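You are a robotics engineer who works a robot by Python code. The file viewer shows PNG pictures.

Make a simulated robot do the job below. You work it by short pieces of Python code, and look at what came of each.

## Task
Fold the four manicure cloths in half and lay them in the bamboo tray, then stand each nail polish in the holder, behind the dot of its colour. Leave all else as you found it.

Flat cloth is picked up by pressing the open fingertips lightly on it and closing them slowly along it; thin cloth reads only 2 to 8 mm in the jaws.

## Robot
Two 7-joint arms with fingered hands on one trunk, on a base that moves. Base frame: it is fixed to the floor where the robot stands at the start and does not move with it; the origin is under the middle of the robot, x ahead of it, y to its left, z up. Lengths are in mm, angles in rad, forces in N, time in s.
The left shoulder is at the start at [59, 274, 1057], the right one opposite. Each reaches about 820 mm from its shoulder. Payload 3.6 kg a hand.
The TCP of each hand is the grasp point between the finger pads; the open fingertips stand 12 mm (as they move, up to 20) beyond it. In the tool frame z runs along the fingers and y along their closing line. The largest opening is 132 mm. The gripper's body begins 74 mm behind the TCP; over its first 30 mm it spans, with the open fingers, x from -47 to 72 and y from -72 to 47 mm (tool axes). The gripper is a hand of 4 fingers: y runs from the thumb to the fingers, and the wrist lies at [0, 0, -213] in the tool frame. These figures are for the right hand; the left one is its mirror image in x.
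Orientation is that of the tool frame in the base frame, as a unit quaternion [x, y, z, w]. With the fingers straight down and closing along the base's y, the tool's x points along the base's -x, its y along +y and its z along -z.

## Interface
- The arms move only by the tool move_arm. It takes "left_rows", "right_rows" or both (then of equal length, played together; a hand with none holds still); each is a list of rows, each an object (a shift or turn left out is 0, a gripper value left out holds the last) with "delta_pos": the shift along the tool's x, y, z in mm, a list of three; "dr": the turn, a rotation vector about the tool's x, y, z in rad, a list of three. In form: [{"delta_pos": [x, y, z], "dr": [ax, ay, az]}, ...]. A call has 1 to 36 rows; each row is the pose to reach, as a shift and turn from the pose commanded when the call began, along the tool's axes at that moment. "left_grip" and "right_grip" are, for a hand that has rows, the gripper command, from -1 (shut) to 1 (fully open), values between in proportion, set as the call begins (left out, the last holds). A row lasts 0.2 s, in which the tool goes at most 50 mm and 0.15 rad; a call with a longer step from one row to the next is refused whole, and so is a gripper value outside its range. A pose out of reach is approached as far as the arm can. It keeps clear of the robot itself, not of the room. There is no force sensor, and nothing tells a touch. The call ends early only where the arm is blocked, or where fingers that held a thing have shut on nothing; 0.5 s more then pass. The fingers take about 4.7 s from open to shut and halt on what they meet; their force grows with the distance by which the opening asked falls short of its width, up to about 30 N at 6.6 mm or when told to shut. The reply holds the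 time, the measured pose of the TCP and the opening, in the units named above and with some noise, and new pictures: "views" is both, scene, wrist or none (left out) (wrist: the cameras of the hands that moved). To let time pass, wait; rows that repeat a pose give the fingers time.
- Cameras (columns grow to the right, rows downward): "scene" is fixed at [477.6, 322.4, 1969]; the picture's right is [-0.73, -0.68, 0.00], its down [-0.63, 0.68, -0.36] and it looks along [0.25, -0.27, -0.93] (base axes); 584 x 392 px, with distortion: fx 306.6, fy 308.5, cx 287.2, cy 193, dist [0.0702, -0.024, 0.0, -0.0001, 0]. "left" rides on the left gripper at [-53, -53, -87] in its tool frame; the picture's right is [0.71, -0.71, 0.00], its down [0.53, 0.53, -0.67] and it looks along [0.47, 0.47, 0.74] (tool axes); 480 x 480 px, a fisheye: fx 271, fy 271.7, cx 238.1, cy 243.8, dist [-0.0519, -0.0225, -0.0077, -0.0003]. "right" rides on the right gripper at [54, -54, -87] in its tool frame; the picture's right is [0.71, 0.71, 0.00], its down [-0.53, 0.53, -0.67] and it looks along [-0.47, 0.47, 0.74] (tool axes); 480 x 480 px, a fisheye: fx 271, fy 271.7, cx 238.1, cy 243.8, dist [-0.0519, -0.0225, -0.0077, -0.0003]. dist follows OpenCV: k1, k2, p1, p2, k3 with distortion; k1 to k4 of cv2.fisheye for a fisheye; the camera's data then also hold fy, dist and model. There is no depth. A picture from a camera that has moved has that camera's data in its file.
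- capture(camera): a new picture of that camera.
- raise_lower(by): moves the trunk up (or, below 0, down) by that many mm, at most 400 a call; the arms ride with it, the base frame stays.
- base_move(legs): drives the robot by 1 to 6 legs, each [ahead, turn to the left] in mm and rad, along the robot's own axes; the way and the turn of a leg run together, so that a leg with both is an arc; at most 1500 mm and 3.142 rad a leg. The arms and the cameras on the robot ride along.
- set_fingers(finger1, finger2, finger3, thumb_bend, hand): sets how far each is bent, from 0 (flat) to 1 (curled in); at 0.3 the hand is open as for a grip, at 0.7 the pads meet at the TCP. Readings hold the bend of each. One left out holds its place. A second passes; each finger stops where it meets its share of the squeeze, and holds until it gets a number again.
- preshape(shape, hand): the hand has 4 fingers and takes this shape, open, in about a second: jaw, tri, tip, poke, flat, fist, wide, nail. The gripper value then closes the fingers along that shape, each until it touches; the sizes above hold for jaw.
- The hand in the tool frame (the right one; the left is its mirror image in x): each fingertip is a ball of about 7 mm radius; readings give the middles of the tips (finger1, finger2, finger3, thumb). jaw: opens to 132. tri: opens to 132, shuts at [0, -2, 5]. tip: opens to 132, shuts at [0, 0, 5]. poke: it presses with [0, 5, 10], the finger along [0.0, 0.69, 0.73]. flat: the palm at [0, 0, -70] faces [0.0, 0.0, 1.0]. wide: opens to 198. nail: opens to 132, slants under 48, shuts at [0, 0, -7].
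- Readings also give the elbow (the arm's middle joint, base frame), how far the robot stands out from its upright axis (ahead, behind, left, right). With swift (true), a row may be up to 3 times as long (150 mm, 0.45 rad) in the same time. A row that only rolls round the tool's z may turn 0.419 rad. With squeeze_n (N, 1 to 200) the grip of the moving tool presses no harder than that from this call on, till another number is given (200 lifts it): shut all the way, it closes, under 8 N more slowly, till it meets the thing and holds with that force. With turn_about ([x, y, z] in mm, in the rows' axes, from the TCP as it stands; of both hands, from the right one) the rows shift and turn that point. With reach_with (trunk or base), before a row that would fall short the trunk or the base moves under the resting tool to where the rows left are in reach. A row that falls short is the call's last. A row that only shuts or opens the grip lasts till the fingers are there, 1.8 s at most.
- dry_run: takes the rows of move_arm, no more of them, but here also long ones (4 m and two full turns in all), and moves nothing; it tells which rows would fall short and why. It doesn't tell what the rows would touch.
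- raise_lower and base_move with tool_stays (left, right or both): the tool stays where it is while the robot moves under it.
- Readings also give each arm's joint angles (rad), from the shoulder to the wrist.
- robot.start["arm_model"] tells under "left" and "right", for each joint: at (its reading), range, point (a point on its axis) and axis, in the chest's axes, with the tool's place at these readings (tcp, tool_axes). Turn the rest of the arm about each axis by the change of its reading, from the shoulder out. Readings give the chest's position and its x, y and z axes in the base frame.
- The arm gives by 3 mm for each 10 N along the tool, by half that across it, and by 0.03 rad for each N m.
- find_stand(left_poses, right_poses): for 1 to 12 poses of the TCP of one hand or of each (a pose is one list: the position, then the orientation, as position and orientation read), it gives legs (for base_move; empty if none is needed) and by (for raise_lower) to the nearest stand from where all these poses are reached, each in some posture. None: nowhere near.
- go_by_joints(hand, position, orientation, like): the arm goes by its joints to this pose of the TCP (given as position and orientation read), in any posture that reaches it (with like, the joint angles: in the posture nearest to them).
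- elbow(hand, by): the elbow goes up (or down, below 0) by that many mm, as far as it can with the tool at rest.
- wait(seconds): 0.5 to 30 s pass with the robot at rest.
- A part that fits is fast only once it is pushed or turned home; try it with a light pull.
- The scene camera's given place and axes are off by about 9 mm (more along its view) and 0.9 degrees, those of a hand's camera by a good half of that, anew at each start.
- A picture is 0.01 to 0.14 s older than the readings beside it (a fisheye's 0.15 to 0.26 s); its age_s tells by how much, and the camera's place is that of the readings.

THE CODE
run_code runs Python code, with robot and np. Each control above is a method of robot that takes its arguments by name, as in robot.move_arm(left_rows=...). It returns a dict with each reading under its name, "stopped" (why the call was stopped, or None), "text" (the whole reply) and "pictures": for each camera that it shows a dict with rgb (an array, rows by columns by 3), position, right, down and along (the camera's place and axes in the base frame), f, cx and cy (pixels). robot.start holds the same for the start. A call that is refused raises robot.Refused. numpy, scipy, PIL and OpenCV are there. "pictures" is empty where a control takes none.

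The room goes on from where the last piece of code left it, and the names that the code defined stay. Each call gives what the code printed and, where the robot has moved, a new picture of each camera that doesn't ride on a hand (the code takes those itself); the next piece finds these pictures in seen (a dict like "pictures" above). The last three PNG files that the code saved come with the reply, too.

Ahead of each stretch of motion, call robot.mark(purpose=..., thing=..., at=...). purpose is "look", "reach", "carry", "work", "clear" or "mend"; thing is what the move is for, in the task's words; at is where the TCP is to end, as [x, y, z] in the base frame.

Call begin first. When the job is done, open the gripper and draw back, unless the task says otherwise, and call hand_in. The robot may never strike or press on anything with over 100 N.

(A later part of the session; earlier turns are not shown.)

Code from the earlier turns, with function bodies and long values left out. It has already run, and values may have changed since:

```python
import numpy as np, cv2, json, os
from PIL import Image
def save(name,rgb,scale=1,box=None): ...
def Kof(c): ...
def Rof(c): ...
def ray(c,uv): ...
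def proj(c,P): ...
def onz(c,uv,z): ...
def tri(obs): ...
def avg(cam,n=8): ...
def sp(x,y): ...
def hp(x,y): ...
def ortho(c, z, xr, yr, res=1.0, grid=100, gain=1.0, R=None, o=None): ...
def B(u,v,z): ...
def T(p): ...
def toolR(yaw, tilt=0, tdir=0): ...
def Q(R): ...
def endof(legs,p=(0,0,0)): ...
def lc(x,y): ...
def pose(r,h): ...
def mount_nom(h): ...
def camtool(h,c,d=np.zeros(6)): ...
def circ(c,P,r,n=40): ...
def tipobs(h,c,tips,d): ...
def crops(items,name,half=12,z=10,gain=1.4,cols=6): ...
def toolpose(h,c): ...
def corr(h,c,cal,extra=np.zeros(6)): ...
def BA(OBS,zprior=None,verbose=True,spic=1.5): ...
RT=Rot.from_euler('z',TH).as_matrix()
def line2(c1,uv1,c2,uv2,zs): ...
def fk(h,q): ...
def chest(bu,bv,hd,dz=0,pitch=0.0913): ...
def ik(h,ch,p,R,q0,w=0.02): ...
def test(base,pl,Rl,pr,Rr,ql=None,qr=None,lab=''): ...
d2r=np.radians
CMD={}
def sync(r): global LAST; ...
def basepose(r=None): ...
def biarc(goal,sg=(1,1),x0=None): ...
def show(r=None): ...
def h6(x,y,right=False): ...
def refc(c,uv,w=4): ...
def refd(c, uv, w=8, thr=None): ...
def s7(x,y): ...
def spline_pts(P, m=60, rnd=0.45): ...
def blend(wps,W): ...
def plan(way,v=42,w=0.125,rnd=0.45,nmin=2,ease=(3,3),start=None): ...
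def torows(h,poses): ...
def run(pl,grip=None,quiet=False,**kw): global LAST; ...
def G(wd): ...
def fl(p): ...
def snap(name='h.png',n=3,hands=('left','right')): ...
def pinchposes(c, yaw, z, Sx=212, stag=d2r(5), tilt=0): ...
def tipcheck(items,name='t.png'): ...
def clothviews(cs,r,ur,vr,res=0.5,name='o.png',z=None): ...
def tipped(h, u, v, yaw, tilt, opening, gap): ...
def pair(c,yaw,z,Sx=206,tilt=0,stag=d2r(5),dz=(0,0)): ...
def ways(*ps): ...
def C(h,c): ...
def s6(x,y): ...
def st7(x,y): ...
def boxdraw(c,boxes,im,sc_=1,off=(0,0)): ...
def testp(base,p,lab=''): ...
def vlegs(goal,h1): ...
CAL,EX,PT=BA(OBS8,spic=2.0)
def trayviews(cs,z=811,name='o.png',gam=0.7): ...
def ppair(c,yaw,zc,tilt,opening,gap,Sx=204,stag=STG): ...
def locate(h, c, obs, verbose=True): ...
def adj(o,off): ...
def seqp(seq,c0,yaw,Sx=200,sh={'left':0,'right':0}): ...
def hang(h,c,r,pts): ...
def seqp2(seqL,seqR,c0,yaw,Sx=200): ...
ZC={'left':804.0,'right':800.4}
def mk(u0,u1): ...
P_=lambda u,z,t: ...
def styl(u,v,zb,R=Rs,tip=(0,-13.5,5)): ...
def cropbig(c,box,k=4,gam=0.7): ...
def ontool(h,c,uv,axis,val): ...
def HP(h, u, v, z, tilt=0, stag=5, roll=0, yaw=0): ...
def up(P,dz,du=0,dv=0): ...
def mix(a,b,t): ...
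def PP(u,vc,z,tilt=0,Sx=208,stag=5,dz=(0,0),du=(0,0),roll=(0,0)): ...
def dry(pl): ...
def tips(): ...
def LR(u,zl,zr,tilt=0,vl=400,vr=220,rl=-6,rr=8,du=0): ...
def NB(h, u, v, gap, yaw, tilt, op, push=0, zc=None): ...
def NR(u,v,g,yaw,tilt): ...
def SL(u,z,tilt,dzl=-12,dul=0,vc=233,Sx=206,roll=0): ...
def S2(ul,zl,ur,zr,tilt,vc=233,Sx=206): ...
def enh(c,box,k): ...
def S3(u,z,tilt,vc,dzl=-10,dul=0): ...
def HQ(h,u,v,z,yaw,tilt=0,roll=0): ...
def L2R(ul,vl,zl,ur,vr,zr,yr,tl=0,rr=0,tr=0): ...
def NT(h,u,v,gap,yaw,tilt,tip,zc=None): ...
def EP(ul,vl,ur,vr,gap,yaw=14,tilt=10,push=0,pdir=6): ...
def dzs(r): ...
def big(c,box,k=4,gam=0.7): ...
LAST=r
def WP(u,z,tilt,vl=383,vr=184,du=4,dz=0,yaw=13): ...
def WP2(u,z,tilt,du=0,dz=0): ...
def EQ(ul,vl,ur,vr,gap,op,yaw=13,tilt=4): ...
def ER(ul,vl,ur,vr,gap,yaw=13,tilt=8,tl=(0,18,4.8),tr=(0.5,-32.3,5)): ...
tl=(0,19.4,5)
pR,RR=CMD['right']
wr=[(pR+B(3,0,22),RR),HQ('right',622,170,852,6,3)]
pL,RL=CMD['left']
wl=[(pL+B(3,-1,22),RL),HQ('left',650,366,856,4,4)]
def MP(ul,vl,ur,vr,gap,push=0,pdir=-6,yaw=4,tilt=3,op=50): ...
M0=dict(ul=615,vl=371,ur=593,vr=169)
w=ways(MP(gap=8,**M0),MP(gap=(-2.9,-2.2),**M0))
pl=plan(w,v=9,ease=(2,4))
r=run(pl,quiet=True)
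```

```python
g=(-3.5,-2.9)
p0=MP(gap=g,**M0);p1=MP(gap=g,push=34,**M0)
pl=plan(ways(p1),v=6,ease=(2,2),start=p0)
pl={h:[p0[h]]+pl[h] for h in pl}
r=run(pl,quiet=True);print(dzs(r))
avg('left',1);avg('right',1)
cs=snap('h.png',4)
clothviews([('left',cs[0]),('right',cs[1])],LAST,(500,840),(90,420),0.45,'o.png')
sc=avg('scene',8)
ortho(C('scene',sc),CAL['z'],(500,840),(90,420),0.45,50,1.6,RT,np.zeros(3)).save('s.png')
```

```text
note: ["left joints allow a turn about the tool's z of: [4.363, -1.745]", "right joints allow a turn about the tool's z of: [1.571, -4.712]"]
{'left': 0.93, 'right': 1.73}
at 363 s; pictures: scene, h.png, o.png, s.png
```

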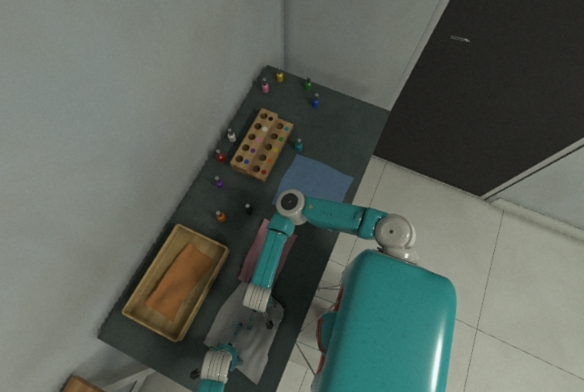

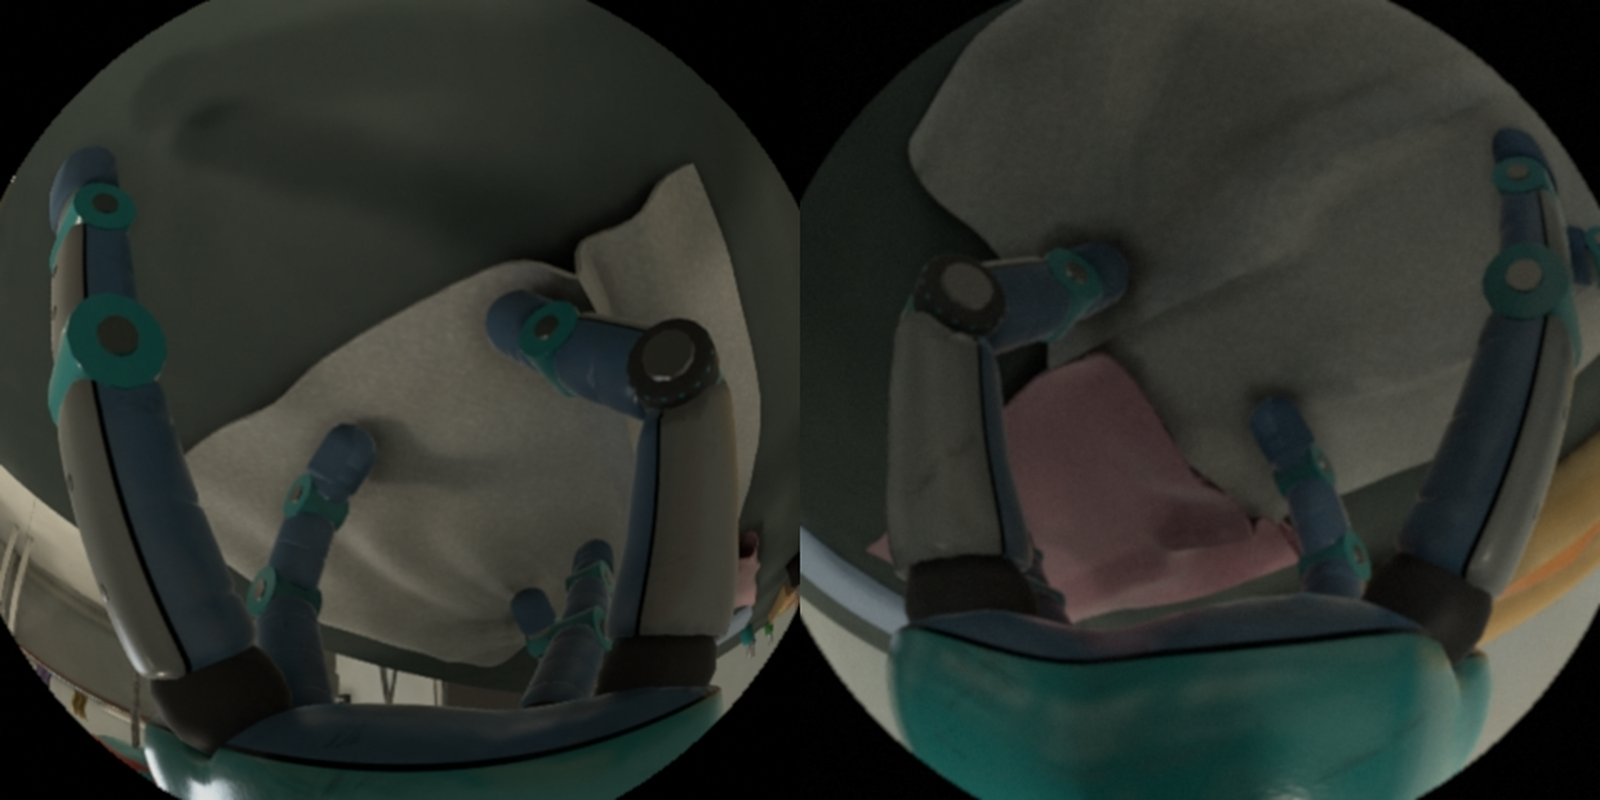

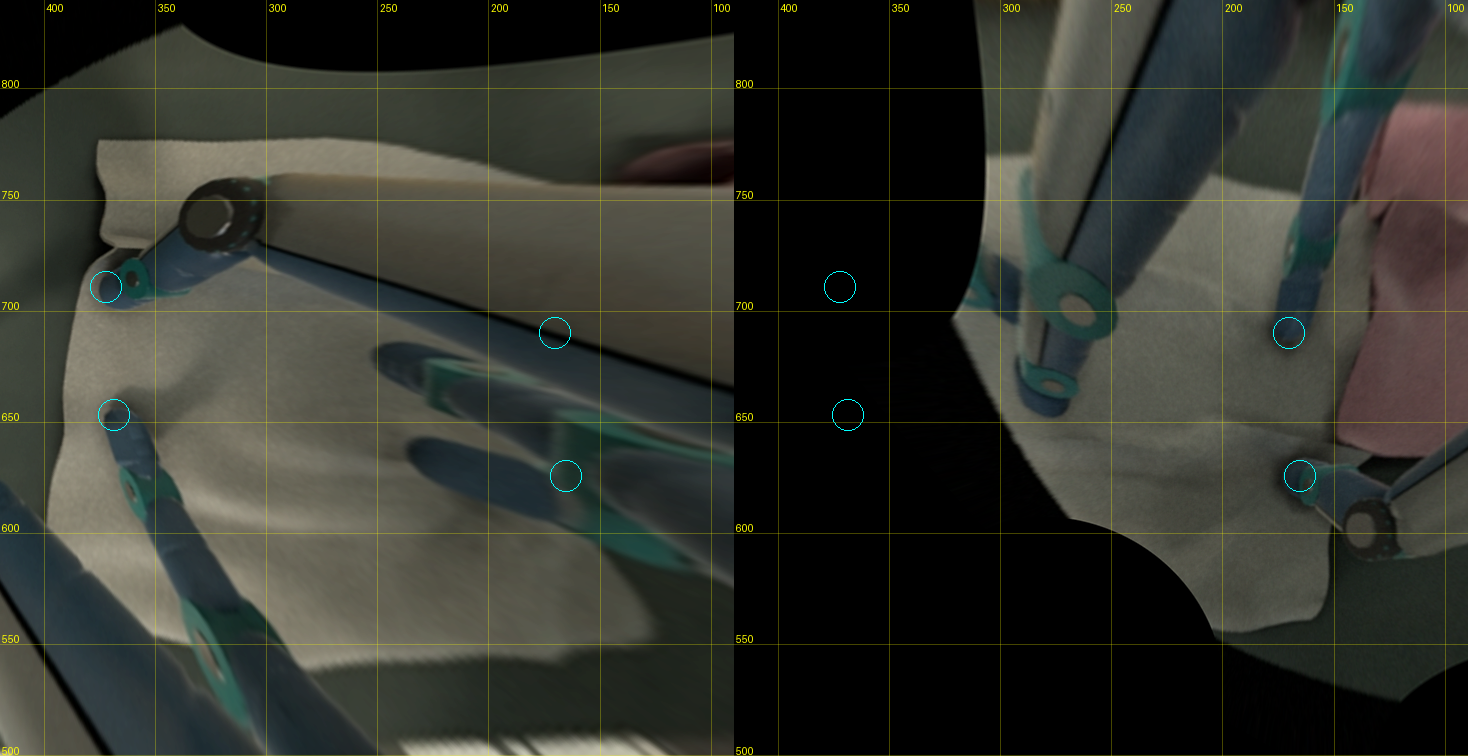

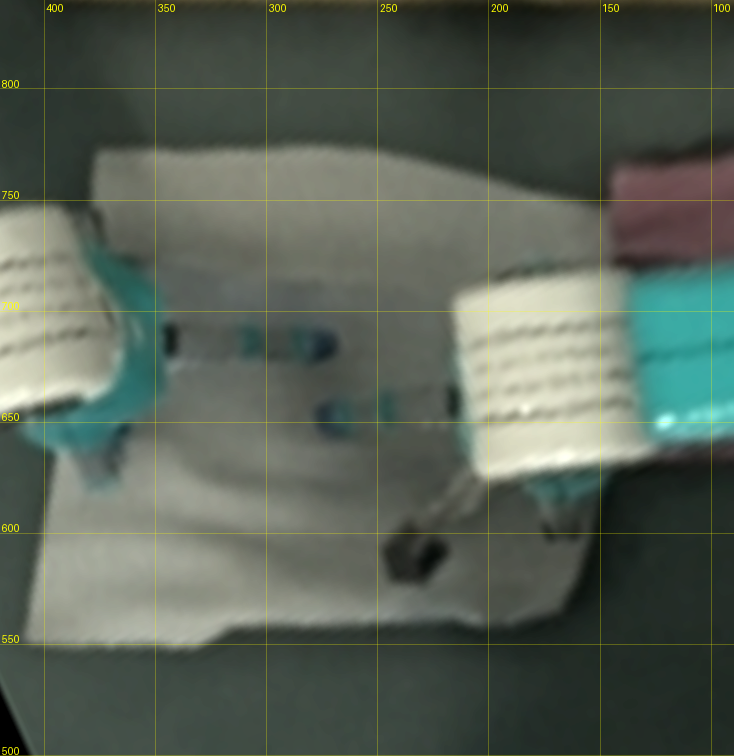

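```python
show()
```

```text
t 363.0 stopped None base [298.9 145.9   4.7] chest z 1141.0 0.0294
  left [679.9 370.3 815.3] cmd-meas [ 0.6 -0.7 -0.9] z [0.049, 0.006, -0.999] yaw -176.3 w 48.0 bend [0.08, 0.58, 0.07, 0.55] tips [[-92.9, -0.1, -6.5], [0.0, 26.9, 3.9], [94.7, -0.4, -9.5], [0.0, -30.7, 5.4]] q [1.26, 0.94, -1.49, 2.0, -1.85, 1.26, 1.35] elb [ 559.9  622.2 1120. ]
  right [657.3 168.1 812.9] cmd-meas [ 1.2 -0.4 -1.7] z [0.046, 0.006, -0.999] yaw 4.4 w 50.9 bend [0.06, 0.55, 0.05, 0.54] tips [[95.1, 0.5, -10.1], [-0.3, 32.6, 5.6], [-95.6, -0.2, -9.2], [-0.5, -31.8, 4.8]] q [1.2, 0.33, -1.31, 1.75, 1.14, -1.57, 1.63] elb [ 658.  -122.4 1037.9]
at 363 s; pictures: none, as the robot has not moved
```

```python
def LV(h,u,v,gap,yaw=4,tilt=0): return HQ(h,u,v,ZC[h]+gap+12.2,yaw,tilt)
pR,RR=CMD['right']
wr=[(pR+B(-2,0,7),RR),LV('right',636,168,4,4,0),LV('right',635,168,-3.2,4,-0.5)]
wl=[LV('left',681,369,-2.0,4,1.5),LV('left',681,369,-2.0,4,0.6),LV('left',681,369,-2.0,4,0.3)]
pl=plan({'left':wl,'right':wr},v=7,ease=(2,3),rnd=0.3)
r=run(pl);print(dzs(r))
avg('left',1);avg('right',1)
cs=snap('h.png',4)
```

```text
t 364.9 stopped None base [298.9 145.9   4.7] chest z 1141.0 0.0295
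  left [680.9 369.2 815.5] cmd-meas [ 0.1 -0.2 -1.3] z [0.01, -0.003, -1.0] yaw -176.4 w 51.2 bend [0.08, 0.54, 0.06, 0.55] tips [[-92.6, 0.4, -6.3], [-0.8, 33.3, 4.8], [95.7, 0.6, -9.0], [0.2, -31.8, 5.2]] q [1.27, 0.93, -1.49, 1.96, -1.8, 1.27, 1.31] elb [ 562.2  619.4 1118.9]
  right [634.  167.9 812.2] cmd-meas [ 1.   0.1 -2.8] z [-0.007, 0.002, -1.0] yaw 4.3 w 50.9 bend [0.06, 0.55, 0.05, 0.54] tips [[95.1, 0.5, -10.1], [-0.3, 32.6, 5.6], [-95.6, -0.2, -9.2], [-0.5, -31.8, 4.8]] q [1.18, 0.32, -1.3, 1.79, 1.18, -1.59, 1.66] elb [ 655.2 -121.4 1030.9]
  note: ["left joints allow a turn about the tool's z of: [4.363, -1.745]", "right joints allow a turn about the tool's z of: [1.571, -4.712]"]
{'left': 1.3, 'right': 2.8}
at 365 s; pictures: scene, h.png
```

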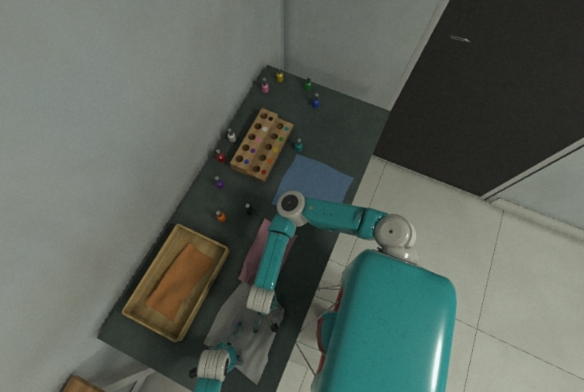

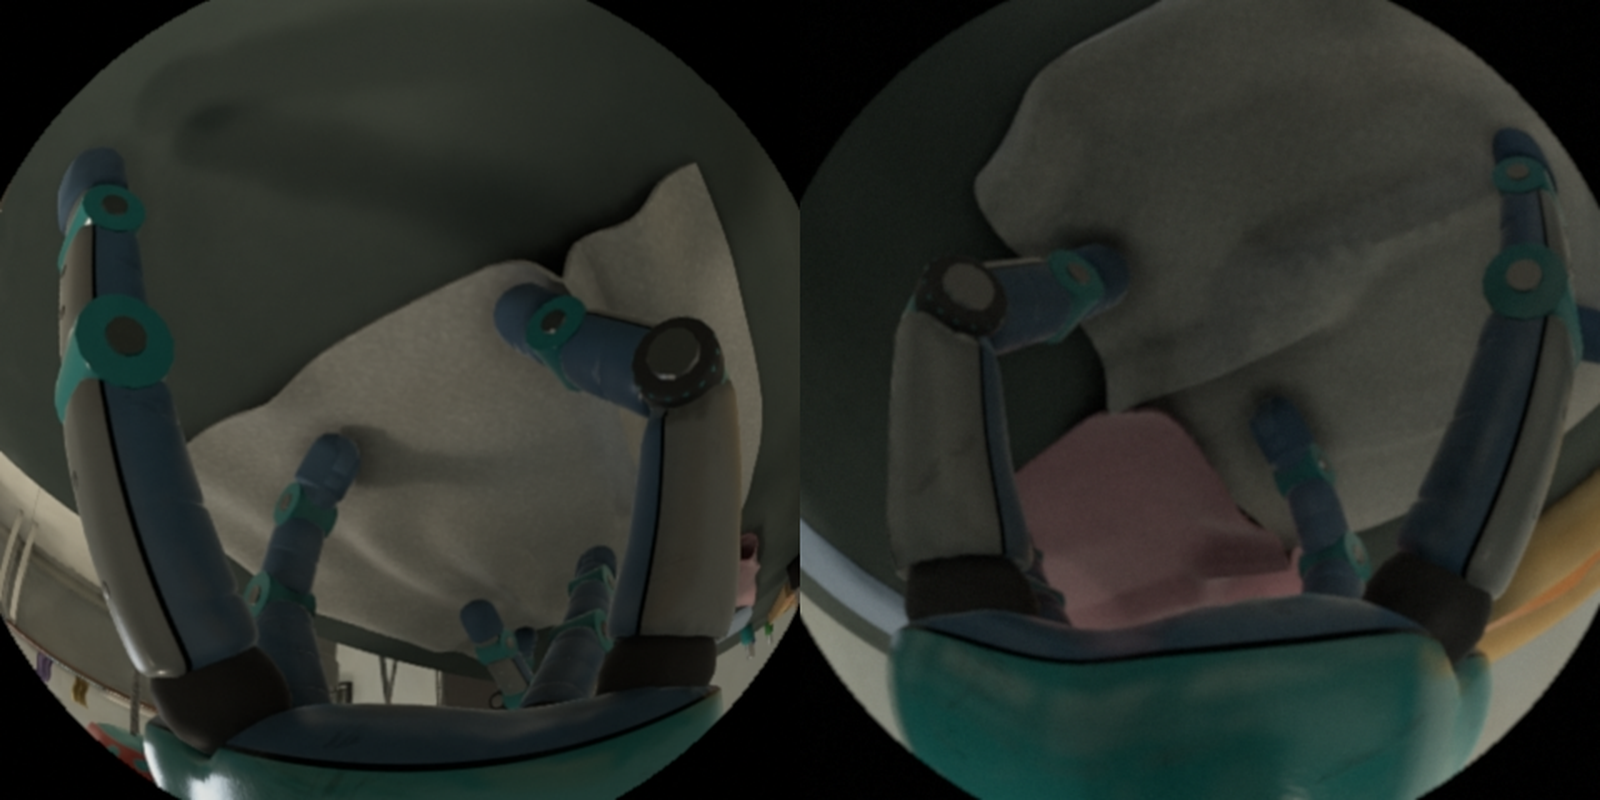

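```python
n=8
pl={'left':[LV('left',681+8*min(1,k/6),369-0.8*min(1,k/6),-2.0+0.7*min(1,k/5),4,0.3) for k in range(1,n+1)],
    'right':[LV('right',635+6*min(1,k/6),168,-3.2+0.7*min(1,k/5),4,-0.3) for k in range(1,n+1)]}
r=run(pl,grip=G(14),squeeze_n=200);print(dzs(r))
avg('left',1);avg('right',1)
cs=snap('h.png',4)
clothviews([('left',cs[0]),('right',cs[1])],LAST,(500,840),(90,420),0.45,'o.png')
```

```text
t 367.0 stopped None base [298.9 145.9   4.7] chest z 1141.0 0.0295
  left [688.7 368.  815.6] cmd-meas [ 0.3  0.2 -0.7] z [0.007, -0.005, -1.0] yaw -176.4 w 10.9 bend [0.18, 0.71, 0.28, 0.68] tips [[-84.0, -0.4, 0.1], [0.2, 8.0, 2.0], [75.2, -0.2, 3.8], [1.0, -7.1, 3.2]] q [1.27, 0.92, -1.48, 1.93, -1.78, 1.27, 1.28] elb [ 564.4  616.6 1119. ]
  right [639.7 168.1 812.4] cmd-meas [ 1.3 -0.1 -2.3] z [-0.008, 0.001, -1.0] yaw 4.3 w 9.9 bend [0.22, 0.72, 0.27, 0.68] tips [[80.9, -0.7, 2.2], [-0.4, 5.6, 2.4], [-75.5, -0.3, 4.2], [0.0, -7.3, 2.6]] q [1.18, 0.32, -1.3, 1.77, 1.18, -1.59, 1.64] elb [ 655.  -121.6 1032.1]
  note: ["left joints allow a turn about the tool's z of: [4.189, -1.745]", "right joints allow a turn about the tool's z of: [1.571, -4.712]"]
{'left': 0.7, 'right': 2.3}
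at 367 s; pictures: scene, h.png, o.png
```

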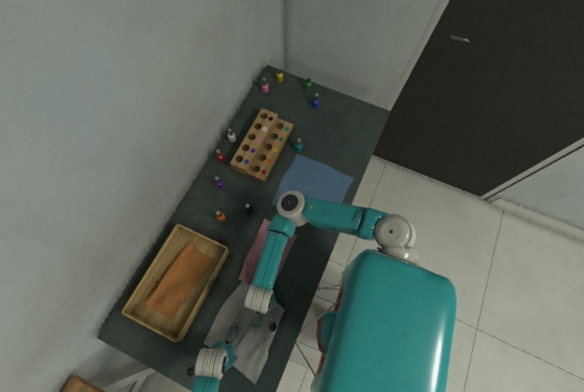

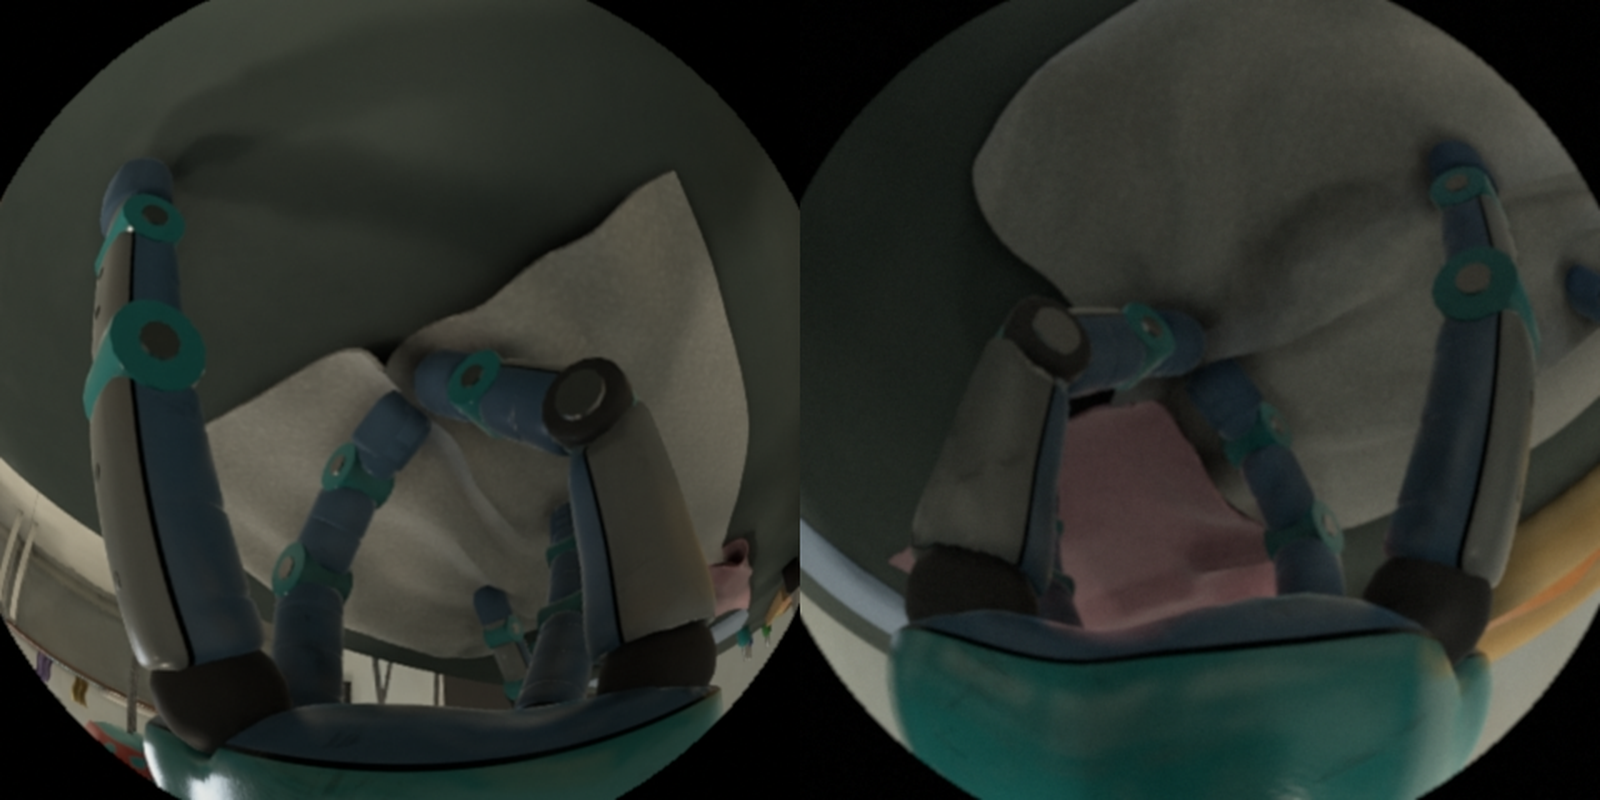

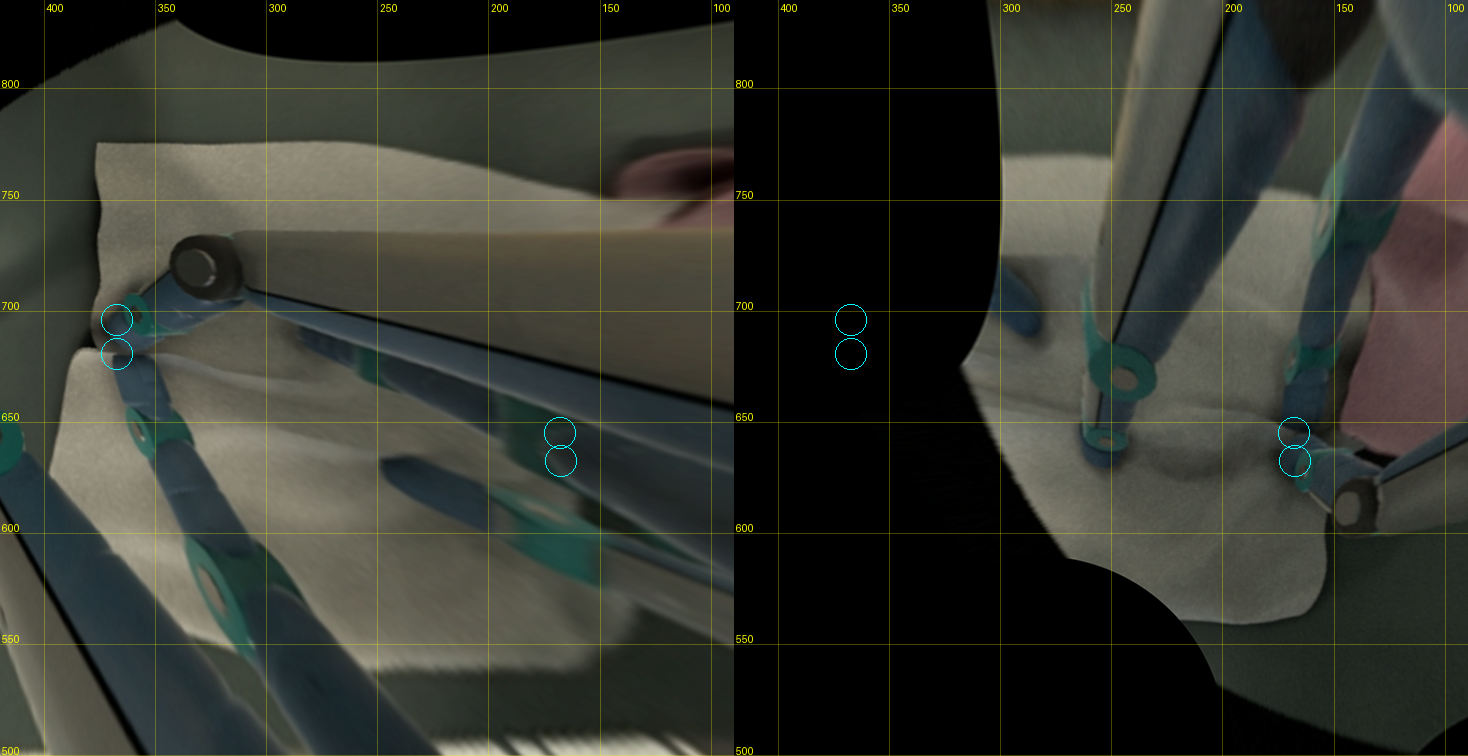

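```python
M1=dict(ul=650,vl=368,ur=610,vr=168,tilt=7)
a={h:(CMD[h][0]+B(0,0,6),CMD[h][1]) for h in CMD}
w=ways(a,MP(gap=5,**M1))
pl=plan(w,v=2.2,w=0.02,ease=(0,2),nmin=9)
print(len(pl['left']))
r=run(pl,grip=G(50),squeeze_n=12)
avg('left',1);avg('right',1)
cs=snap('h.png',4)
clothviews([('left',cs[0]),('right',cs[1])],LAST,(500,840),(90,420),0.45,'o.png')
sc=avg('scene',8)
ortho(C('scene',sc),CAL['z'],(500,840),(90,420),0.45,50,1.6,RT,np.zeros(3)).save('s.png')
```

```text
9
t 369.3 stopped None base [298.9 145.9   4.7] chest z 1141.0 0.0296
  left [680.7 369.8 825.1] cmd-meas [ 0.3  0.4 -0. ] z [0.117, 0.006, -0.993] yaw -176.2 w 47.4 bend [0.08, 0.55, 0.05, 0.56] tips [[-93.5, 0.2, -6.7], [0.3, 31.8, 6.1], [96.6, 0.3, -9.6], [0.3, -31.1, 6.4]] q [1.27, 0.96, -1.49, 2.07, -1.93, 1.27, 1.41] elb [ 556.1  626.6 1124.1]
  right [639.4 170.2 822.7] cmd-meas [ 1.7 -0.  -1.4] z [0.116, 0.011, -0.993] yaw 4.0 w 48.0 bend [0.05, 0.55, 0.06, 0.55] tips [[95.6, -0.3, -8.6], [0.0, 32.6, 6.2], [-96.5, -0.3, -9.1], [-0.1, -32.5, 6.0]] q [1.21, 0.32, -1.32, 1.86, 1.08, -1.62, 1.74] elb [ 658.3 -118.1 1038.9]
  note: ["left joints allow a turn about the tool's z of: [4.538, -2.094]", "right joints allow a turn about the tool's z of: [1.571, -4.887]"]
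at 369 s; pictures: scene, h.png, o.png, s.png
```

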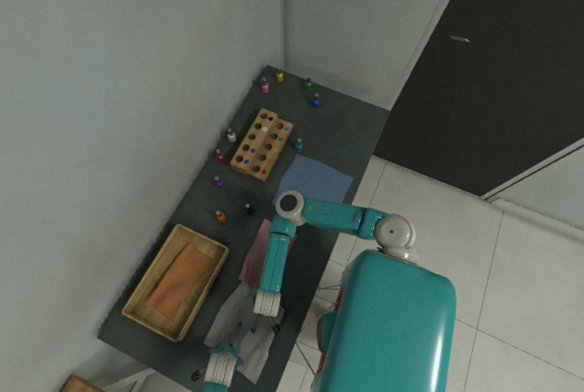

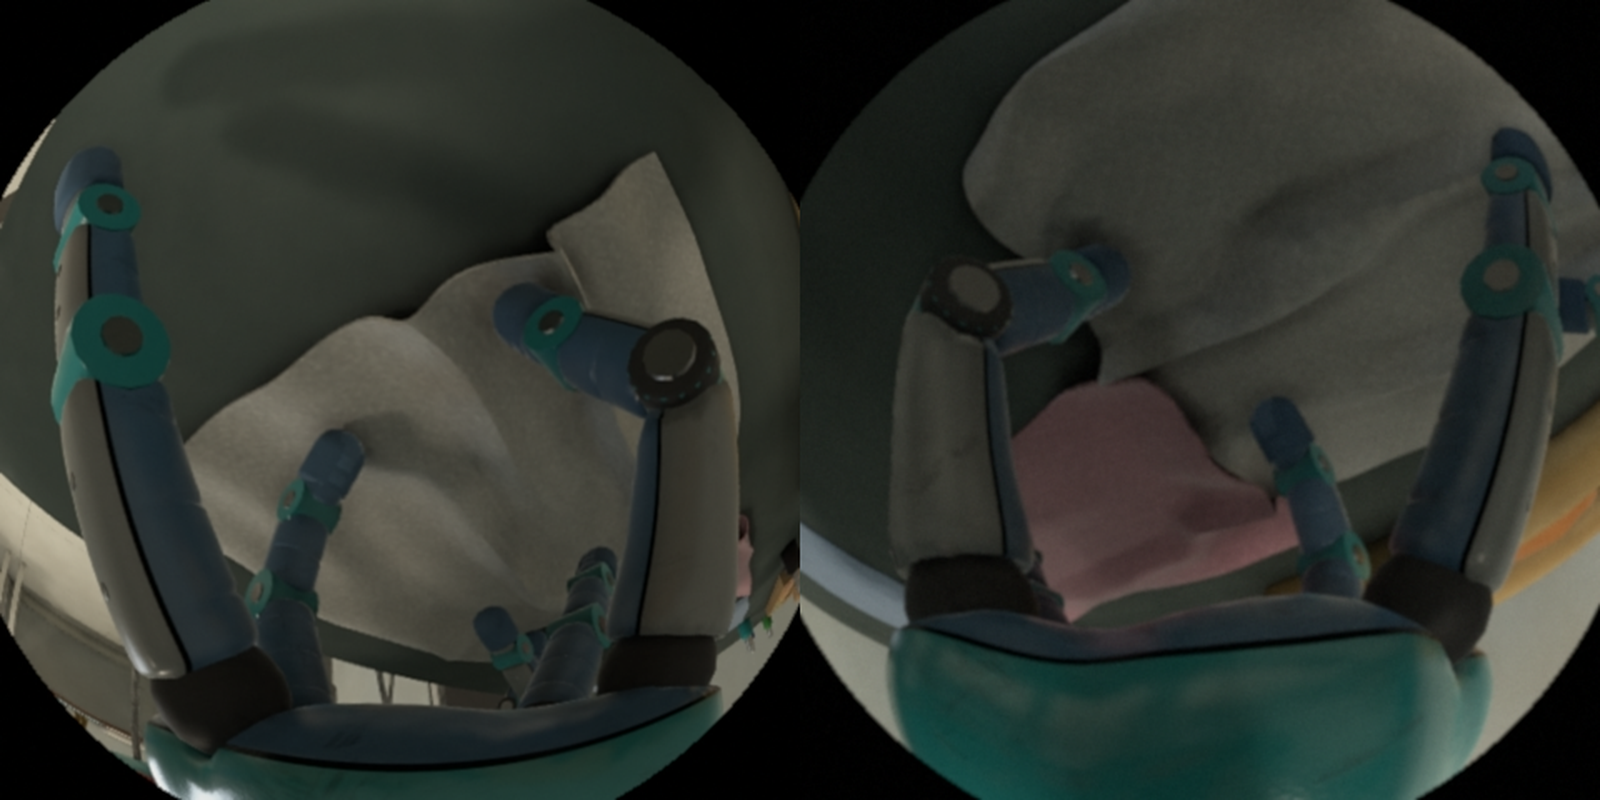

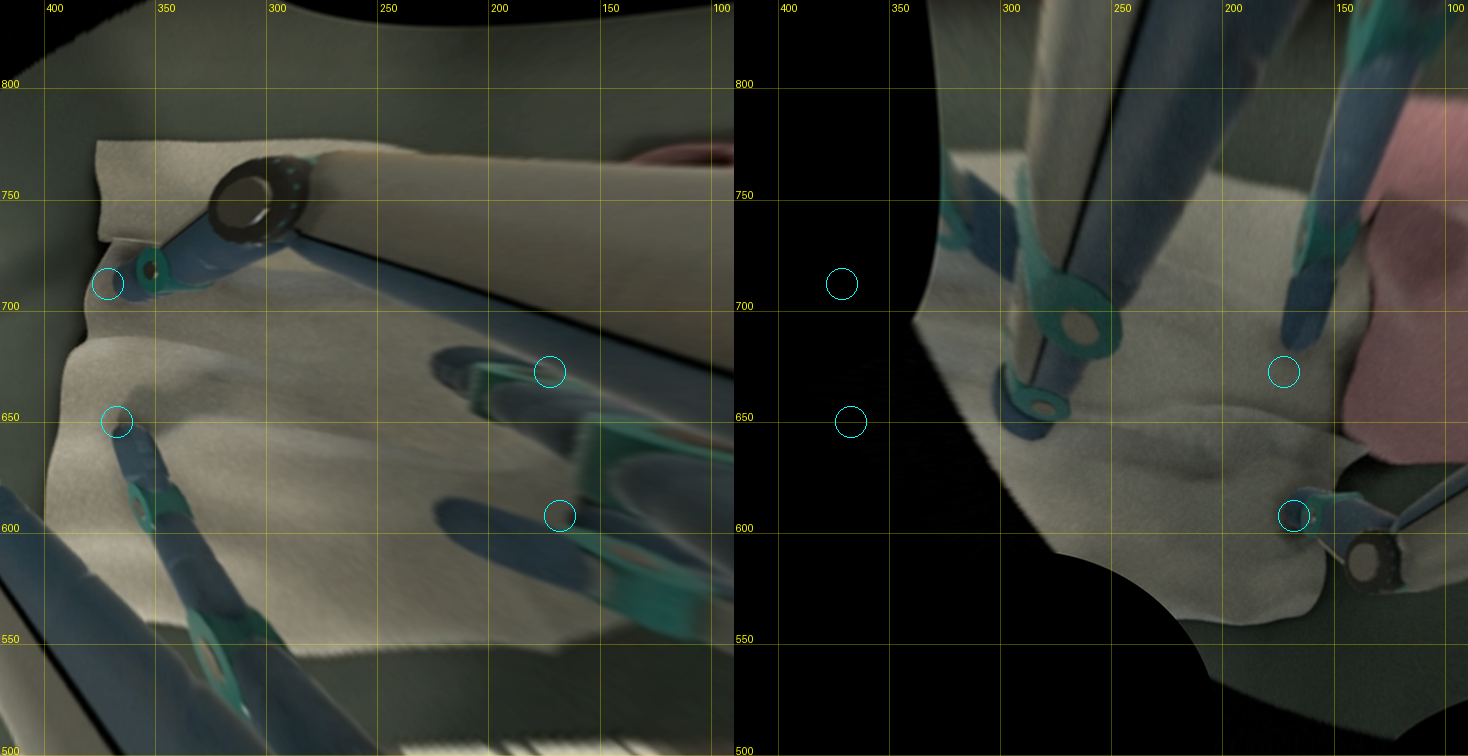

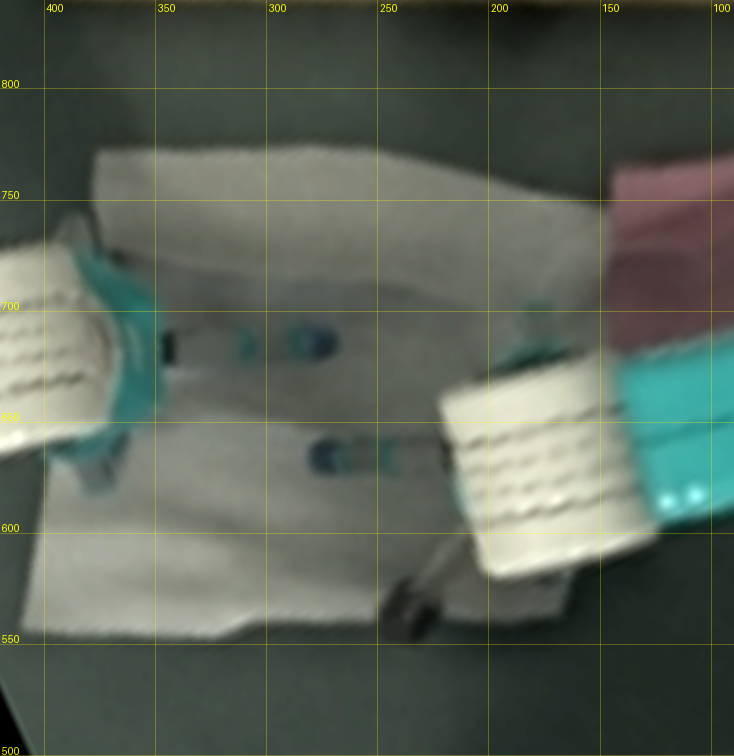

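```python
def MQ(ul,vl,ur,vr,gap,tilt=7,yaw=4):
    return {'left':NT('left',ul,vl,gap[0],yaw,tilt,[0,32,5.2]),'right':NT('right',ur,vr,gap[1],yaw,tilt,[0,-32,5])}
g=(-3.5,-3.6)
p0=MQ(653,369,608,168,g)
pl0=plan(ways(p0),v=4,ease=(0,2))
pl1=plan(ways(MQ(612,372,592,169,g)),v=7,ease=(2,2),start=p0)
pl={h:pl0[h]+pl1[h] for h in pl0}
r=run(pl);print(dzs(r))
avg('left',1);avg('right',1)
cs=snap('h.png',4)
clothviews([('left',cs[0]),('right',cs[1])],LAST,(500,840),(90,420),0.45,'o.png')
sc=avg('scene',8)
ortho(C('scene',sc),CAL['z'],(500,840),(90,420),0.45,50,1.6,RT,np.zeros(3)).save('s.png')
```

```text
t 371.8 stopped None base [298.9 145.9   4.7] chest z 1140.5 0.0299
  left [643.  374.3 817.4] cmd-meas [ 0.  -0.1 -0.8] z [0.117, 0.006, -0.993] yaw -176.2 w 47.7 bend [0.09, 0.56, 0.05, 0.56] tips [[-91.2, -0.3, -5.8], [0.3, 29.4, 4.8], [96.6, 0.3, -9.6], [0.3, -31.1, 6.4]] q [1.24, 1.0, -1.52, 2.2, -2.0, 1.27, 1.51] elb [ 545.  638. 1121.]
  right [622.5 171.4 815.3] cmd-meas [ 0.6 -0.2 -2.6] z [0.112, 0.01, -0.994] yaw 4.0 w 49.6 bend [0.05, 0.55, 0.06, 0.55] tips [[95.6, -0.3, -8.6], [0.0, 32.6, 6.2], [-96.5, -0.3, -9.1], [0.8, -31.6, 4.1]] q [1.19, 0.3, -1.34, 1.89, 1.05, -1.63, 1.79] elb [ 655.4 -114.1 1031.1]
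  note: ["left joints allow a turn about the tool's z of: [5.061, -1.571]", "right joints allow a turn about the tool's z of: [1.571, -5.061]"]
{'left': 0.84, 'right': 2.64}
at 372 s; pictures: scene, h.png, o.png, s.png
```

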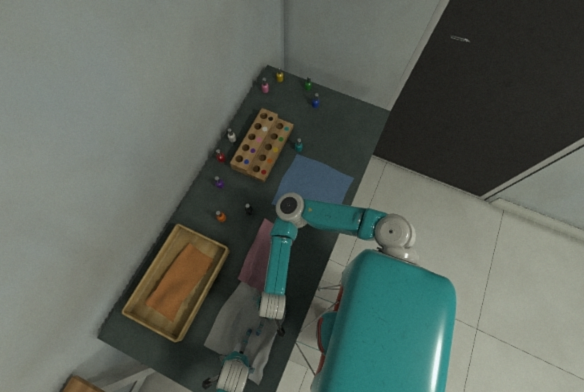

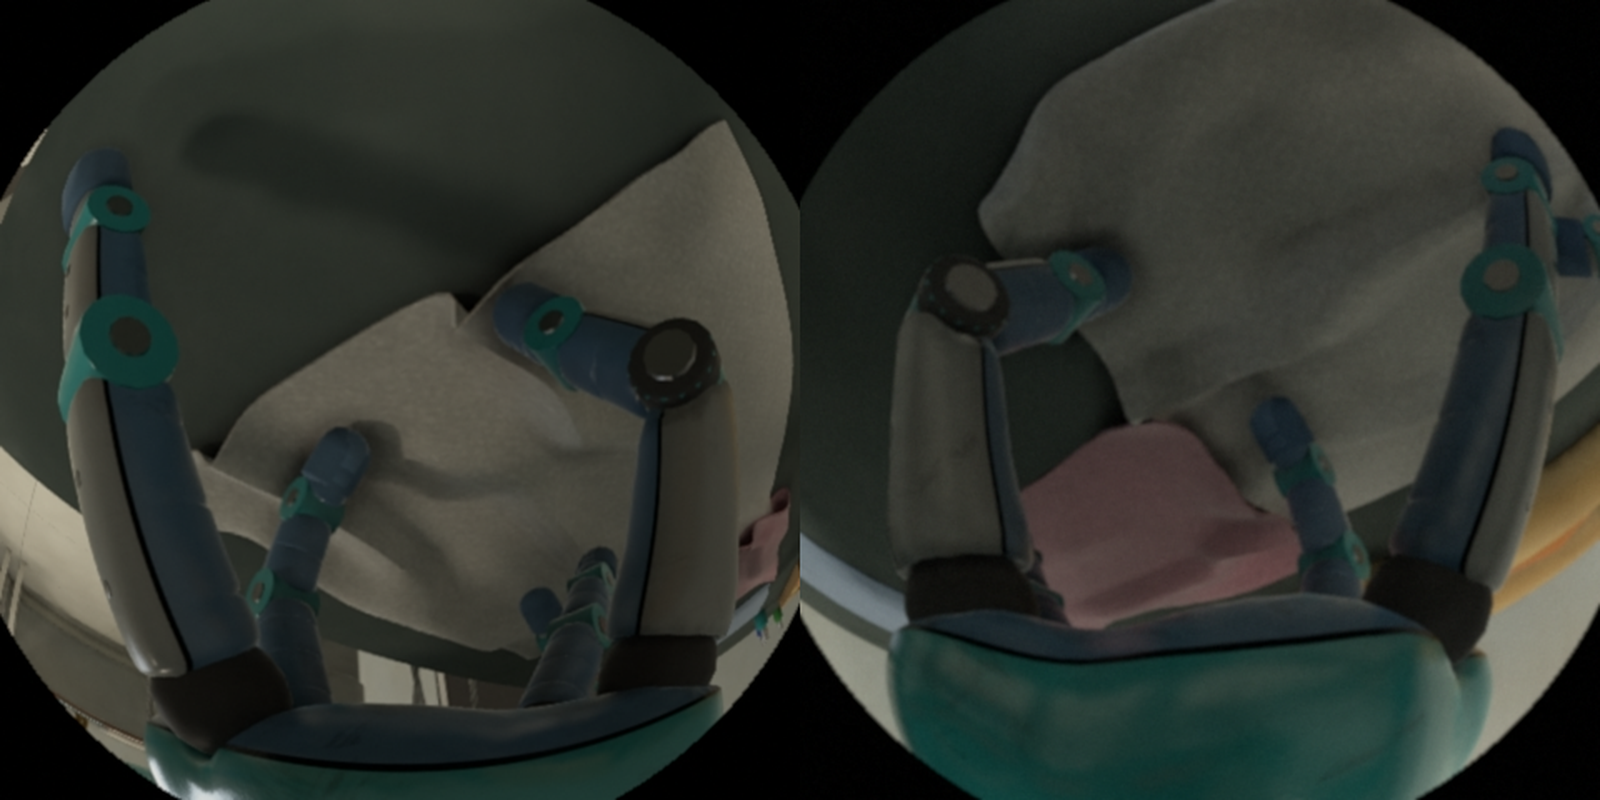

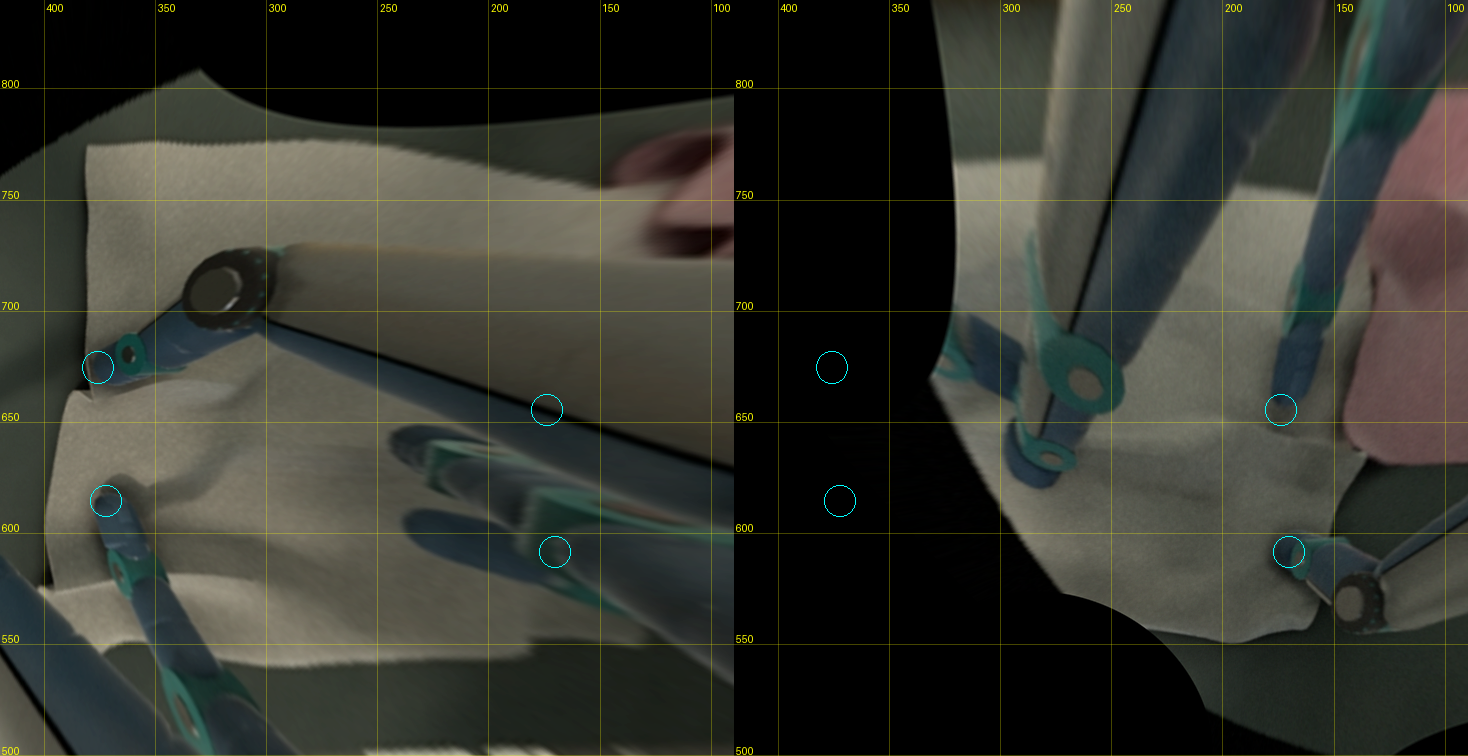

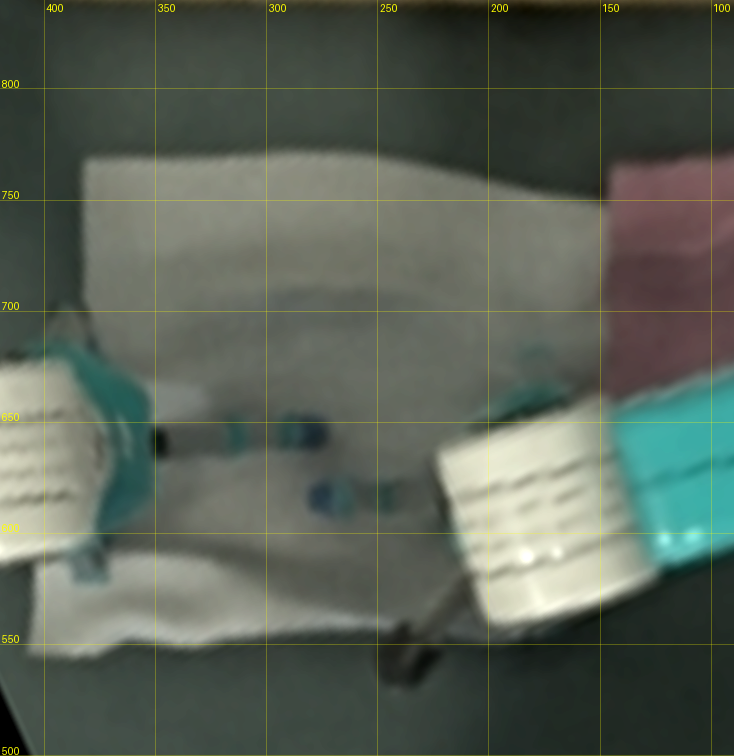

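```python
g=(-3.6,-3.7)
pl=plan(ways(MQ(638,368,617,166,g)),v=5,ease=(2,2))
r=run(pl);print(dzs(r))
avg('left',1);avg('right',1)
cs=snap('h.png',4)
clothviews([('left',cs[0]),('right',cs[1])],LAST,(500,840),(90,420),0.45,'o.png')
sc=avg('scene',8)
ortho(C('scene',sc),CAL['z'],(500,840),(90,420),0.45,50,1.6,RT,np.zeros(3)).save('s.png')
```

```text
t 373.8 stopped None base [298.9 145.9   4.7] chest z 1140.3 0.0291
  left [665.1 370.2 819.5] cmd-meas [ 4.  0. -3.] z [0.1, 0.005, -0.995] yaw -176.5 w 49.0 bend [0.09, 0.53, 0.05, 0.56] tips [[-91.2, -0.3, -5.8], [0.2, 34.2, 7.2], [96.6, 0.3, -9.6], [0.3, -31.1, 6.4]] q [1.26, 0.97, -1.5, 2.1, -1.94, 1.27, 1.44] elb [ 553.8  629.3 1122.1]
  right [645.3 168.4 814.4] cmd-meas [ 2.7 -0.2 -1.8] z [0.112, 0.01, -0.994] yaw 4.0 w 47.7 bend [0.05, 0.55, 0.06, 0.56] tips [[95.6, -0.3, -8.6], [0.0, 32.6, 6.2], [-96.5, -0.3, -9.1], [0.1, -28.0, 3.4]] q [1.2, 0.32, -1.33, 1.83, 1.07, -1.6, 1.72] elb [ 656.4 -120.9 1034.9]
  note: ["left joints allow a turn about the tool's z of: [4.887, -2.094]", "right joints allow a turn about the tool's z of: [1.571, -4.887]"]
{'left': 3.04, 'right': 1.84}
at 375 s; pictures: scene, h.png, o.png, s.png
```

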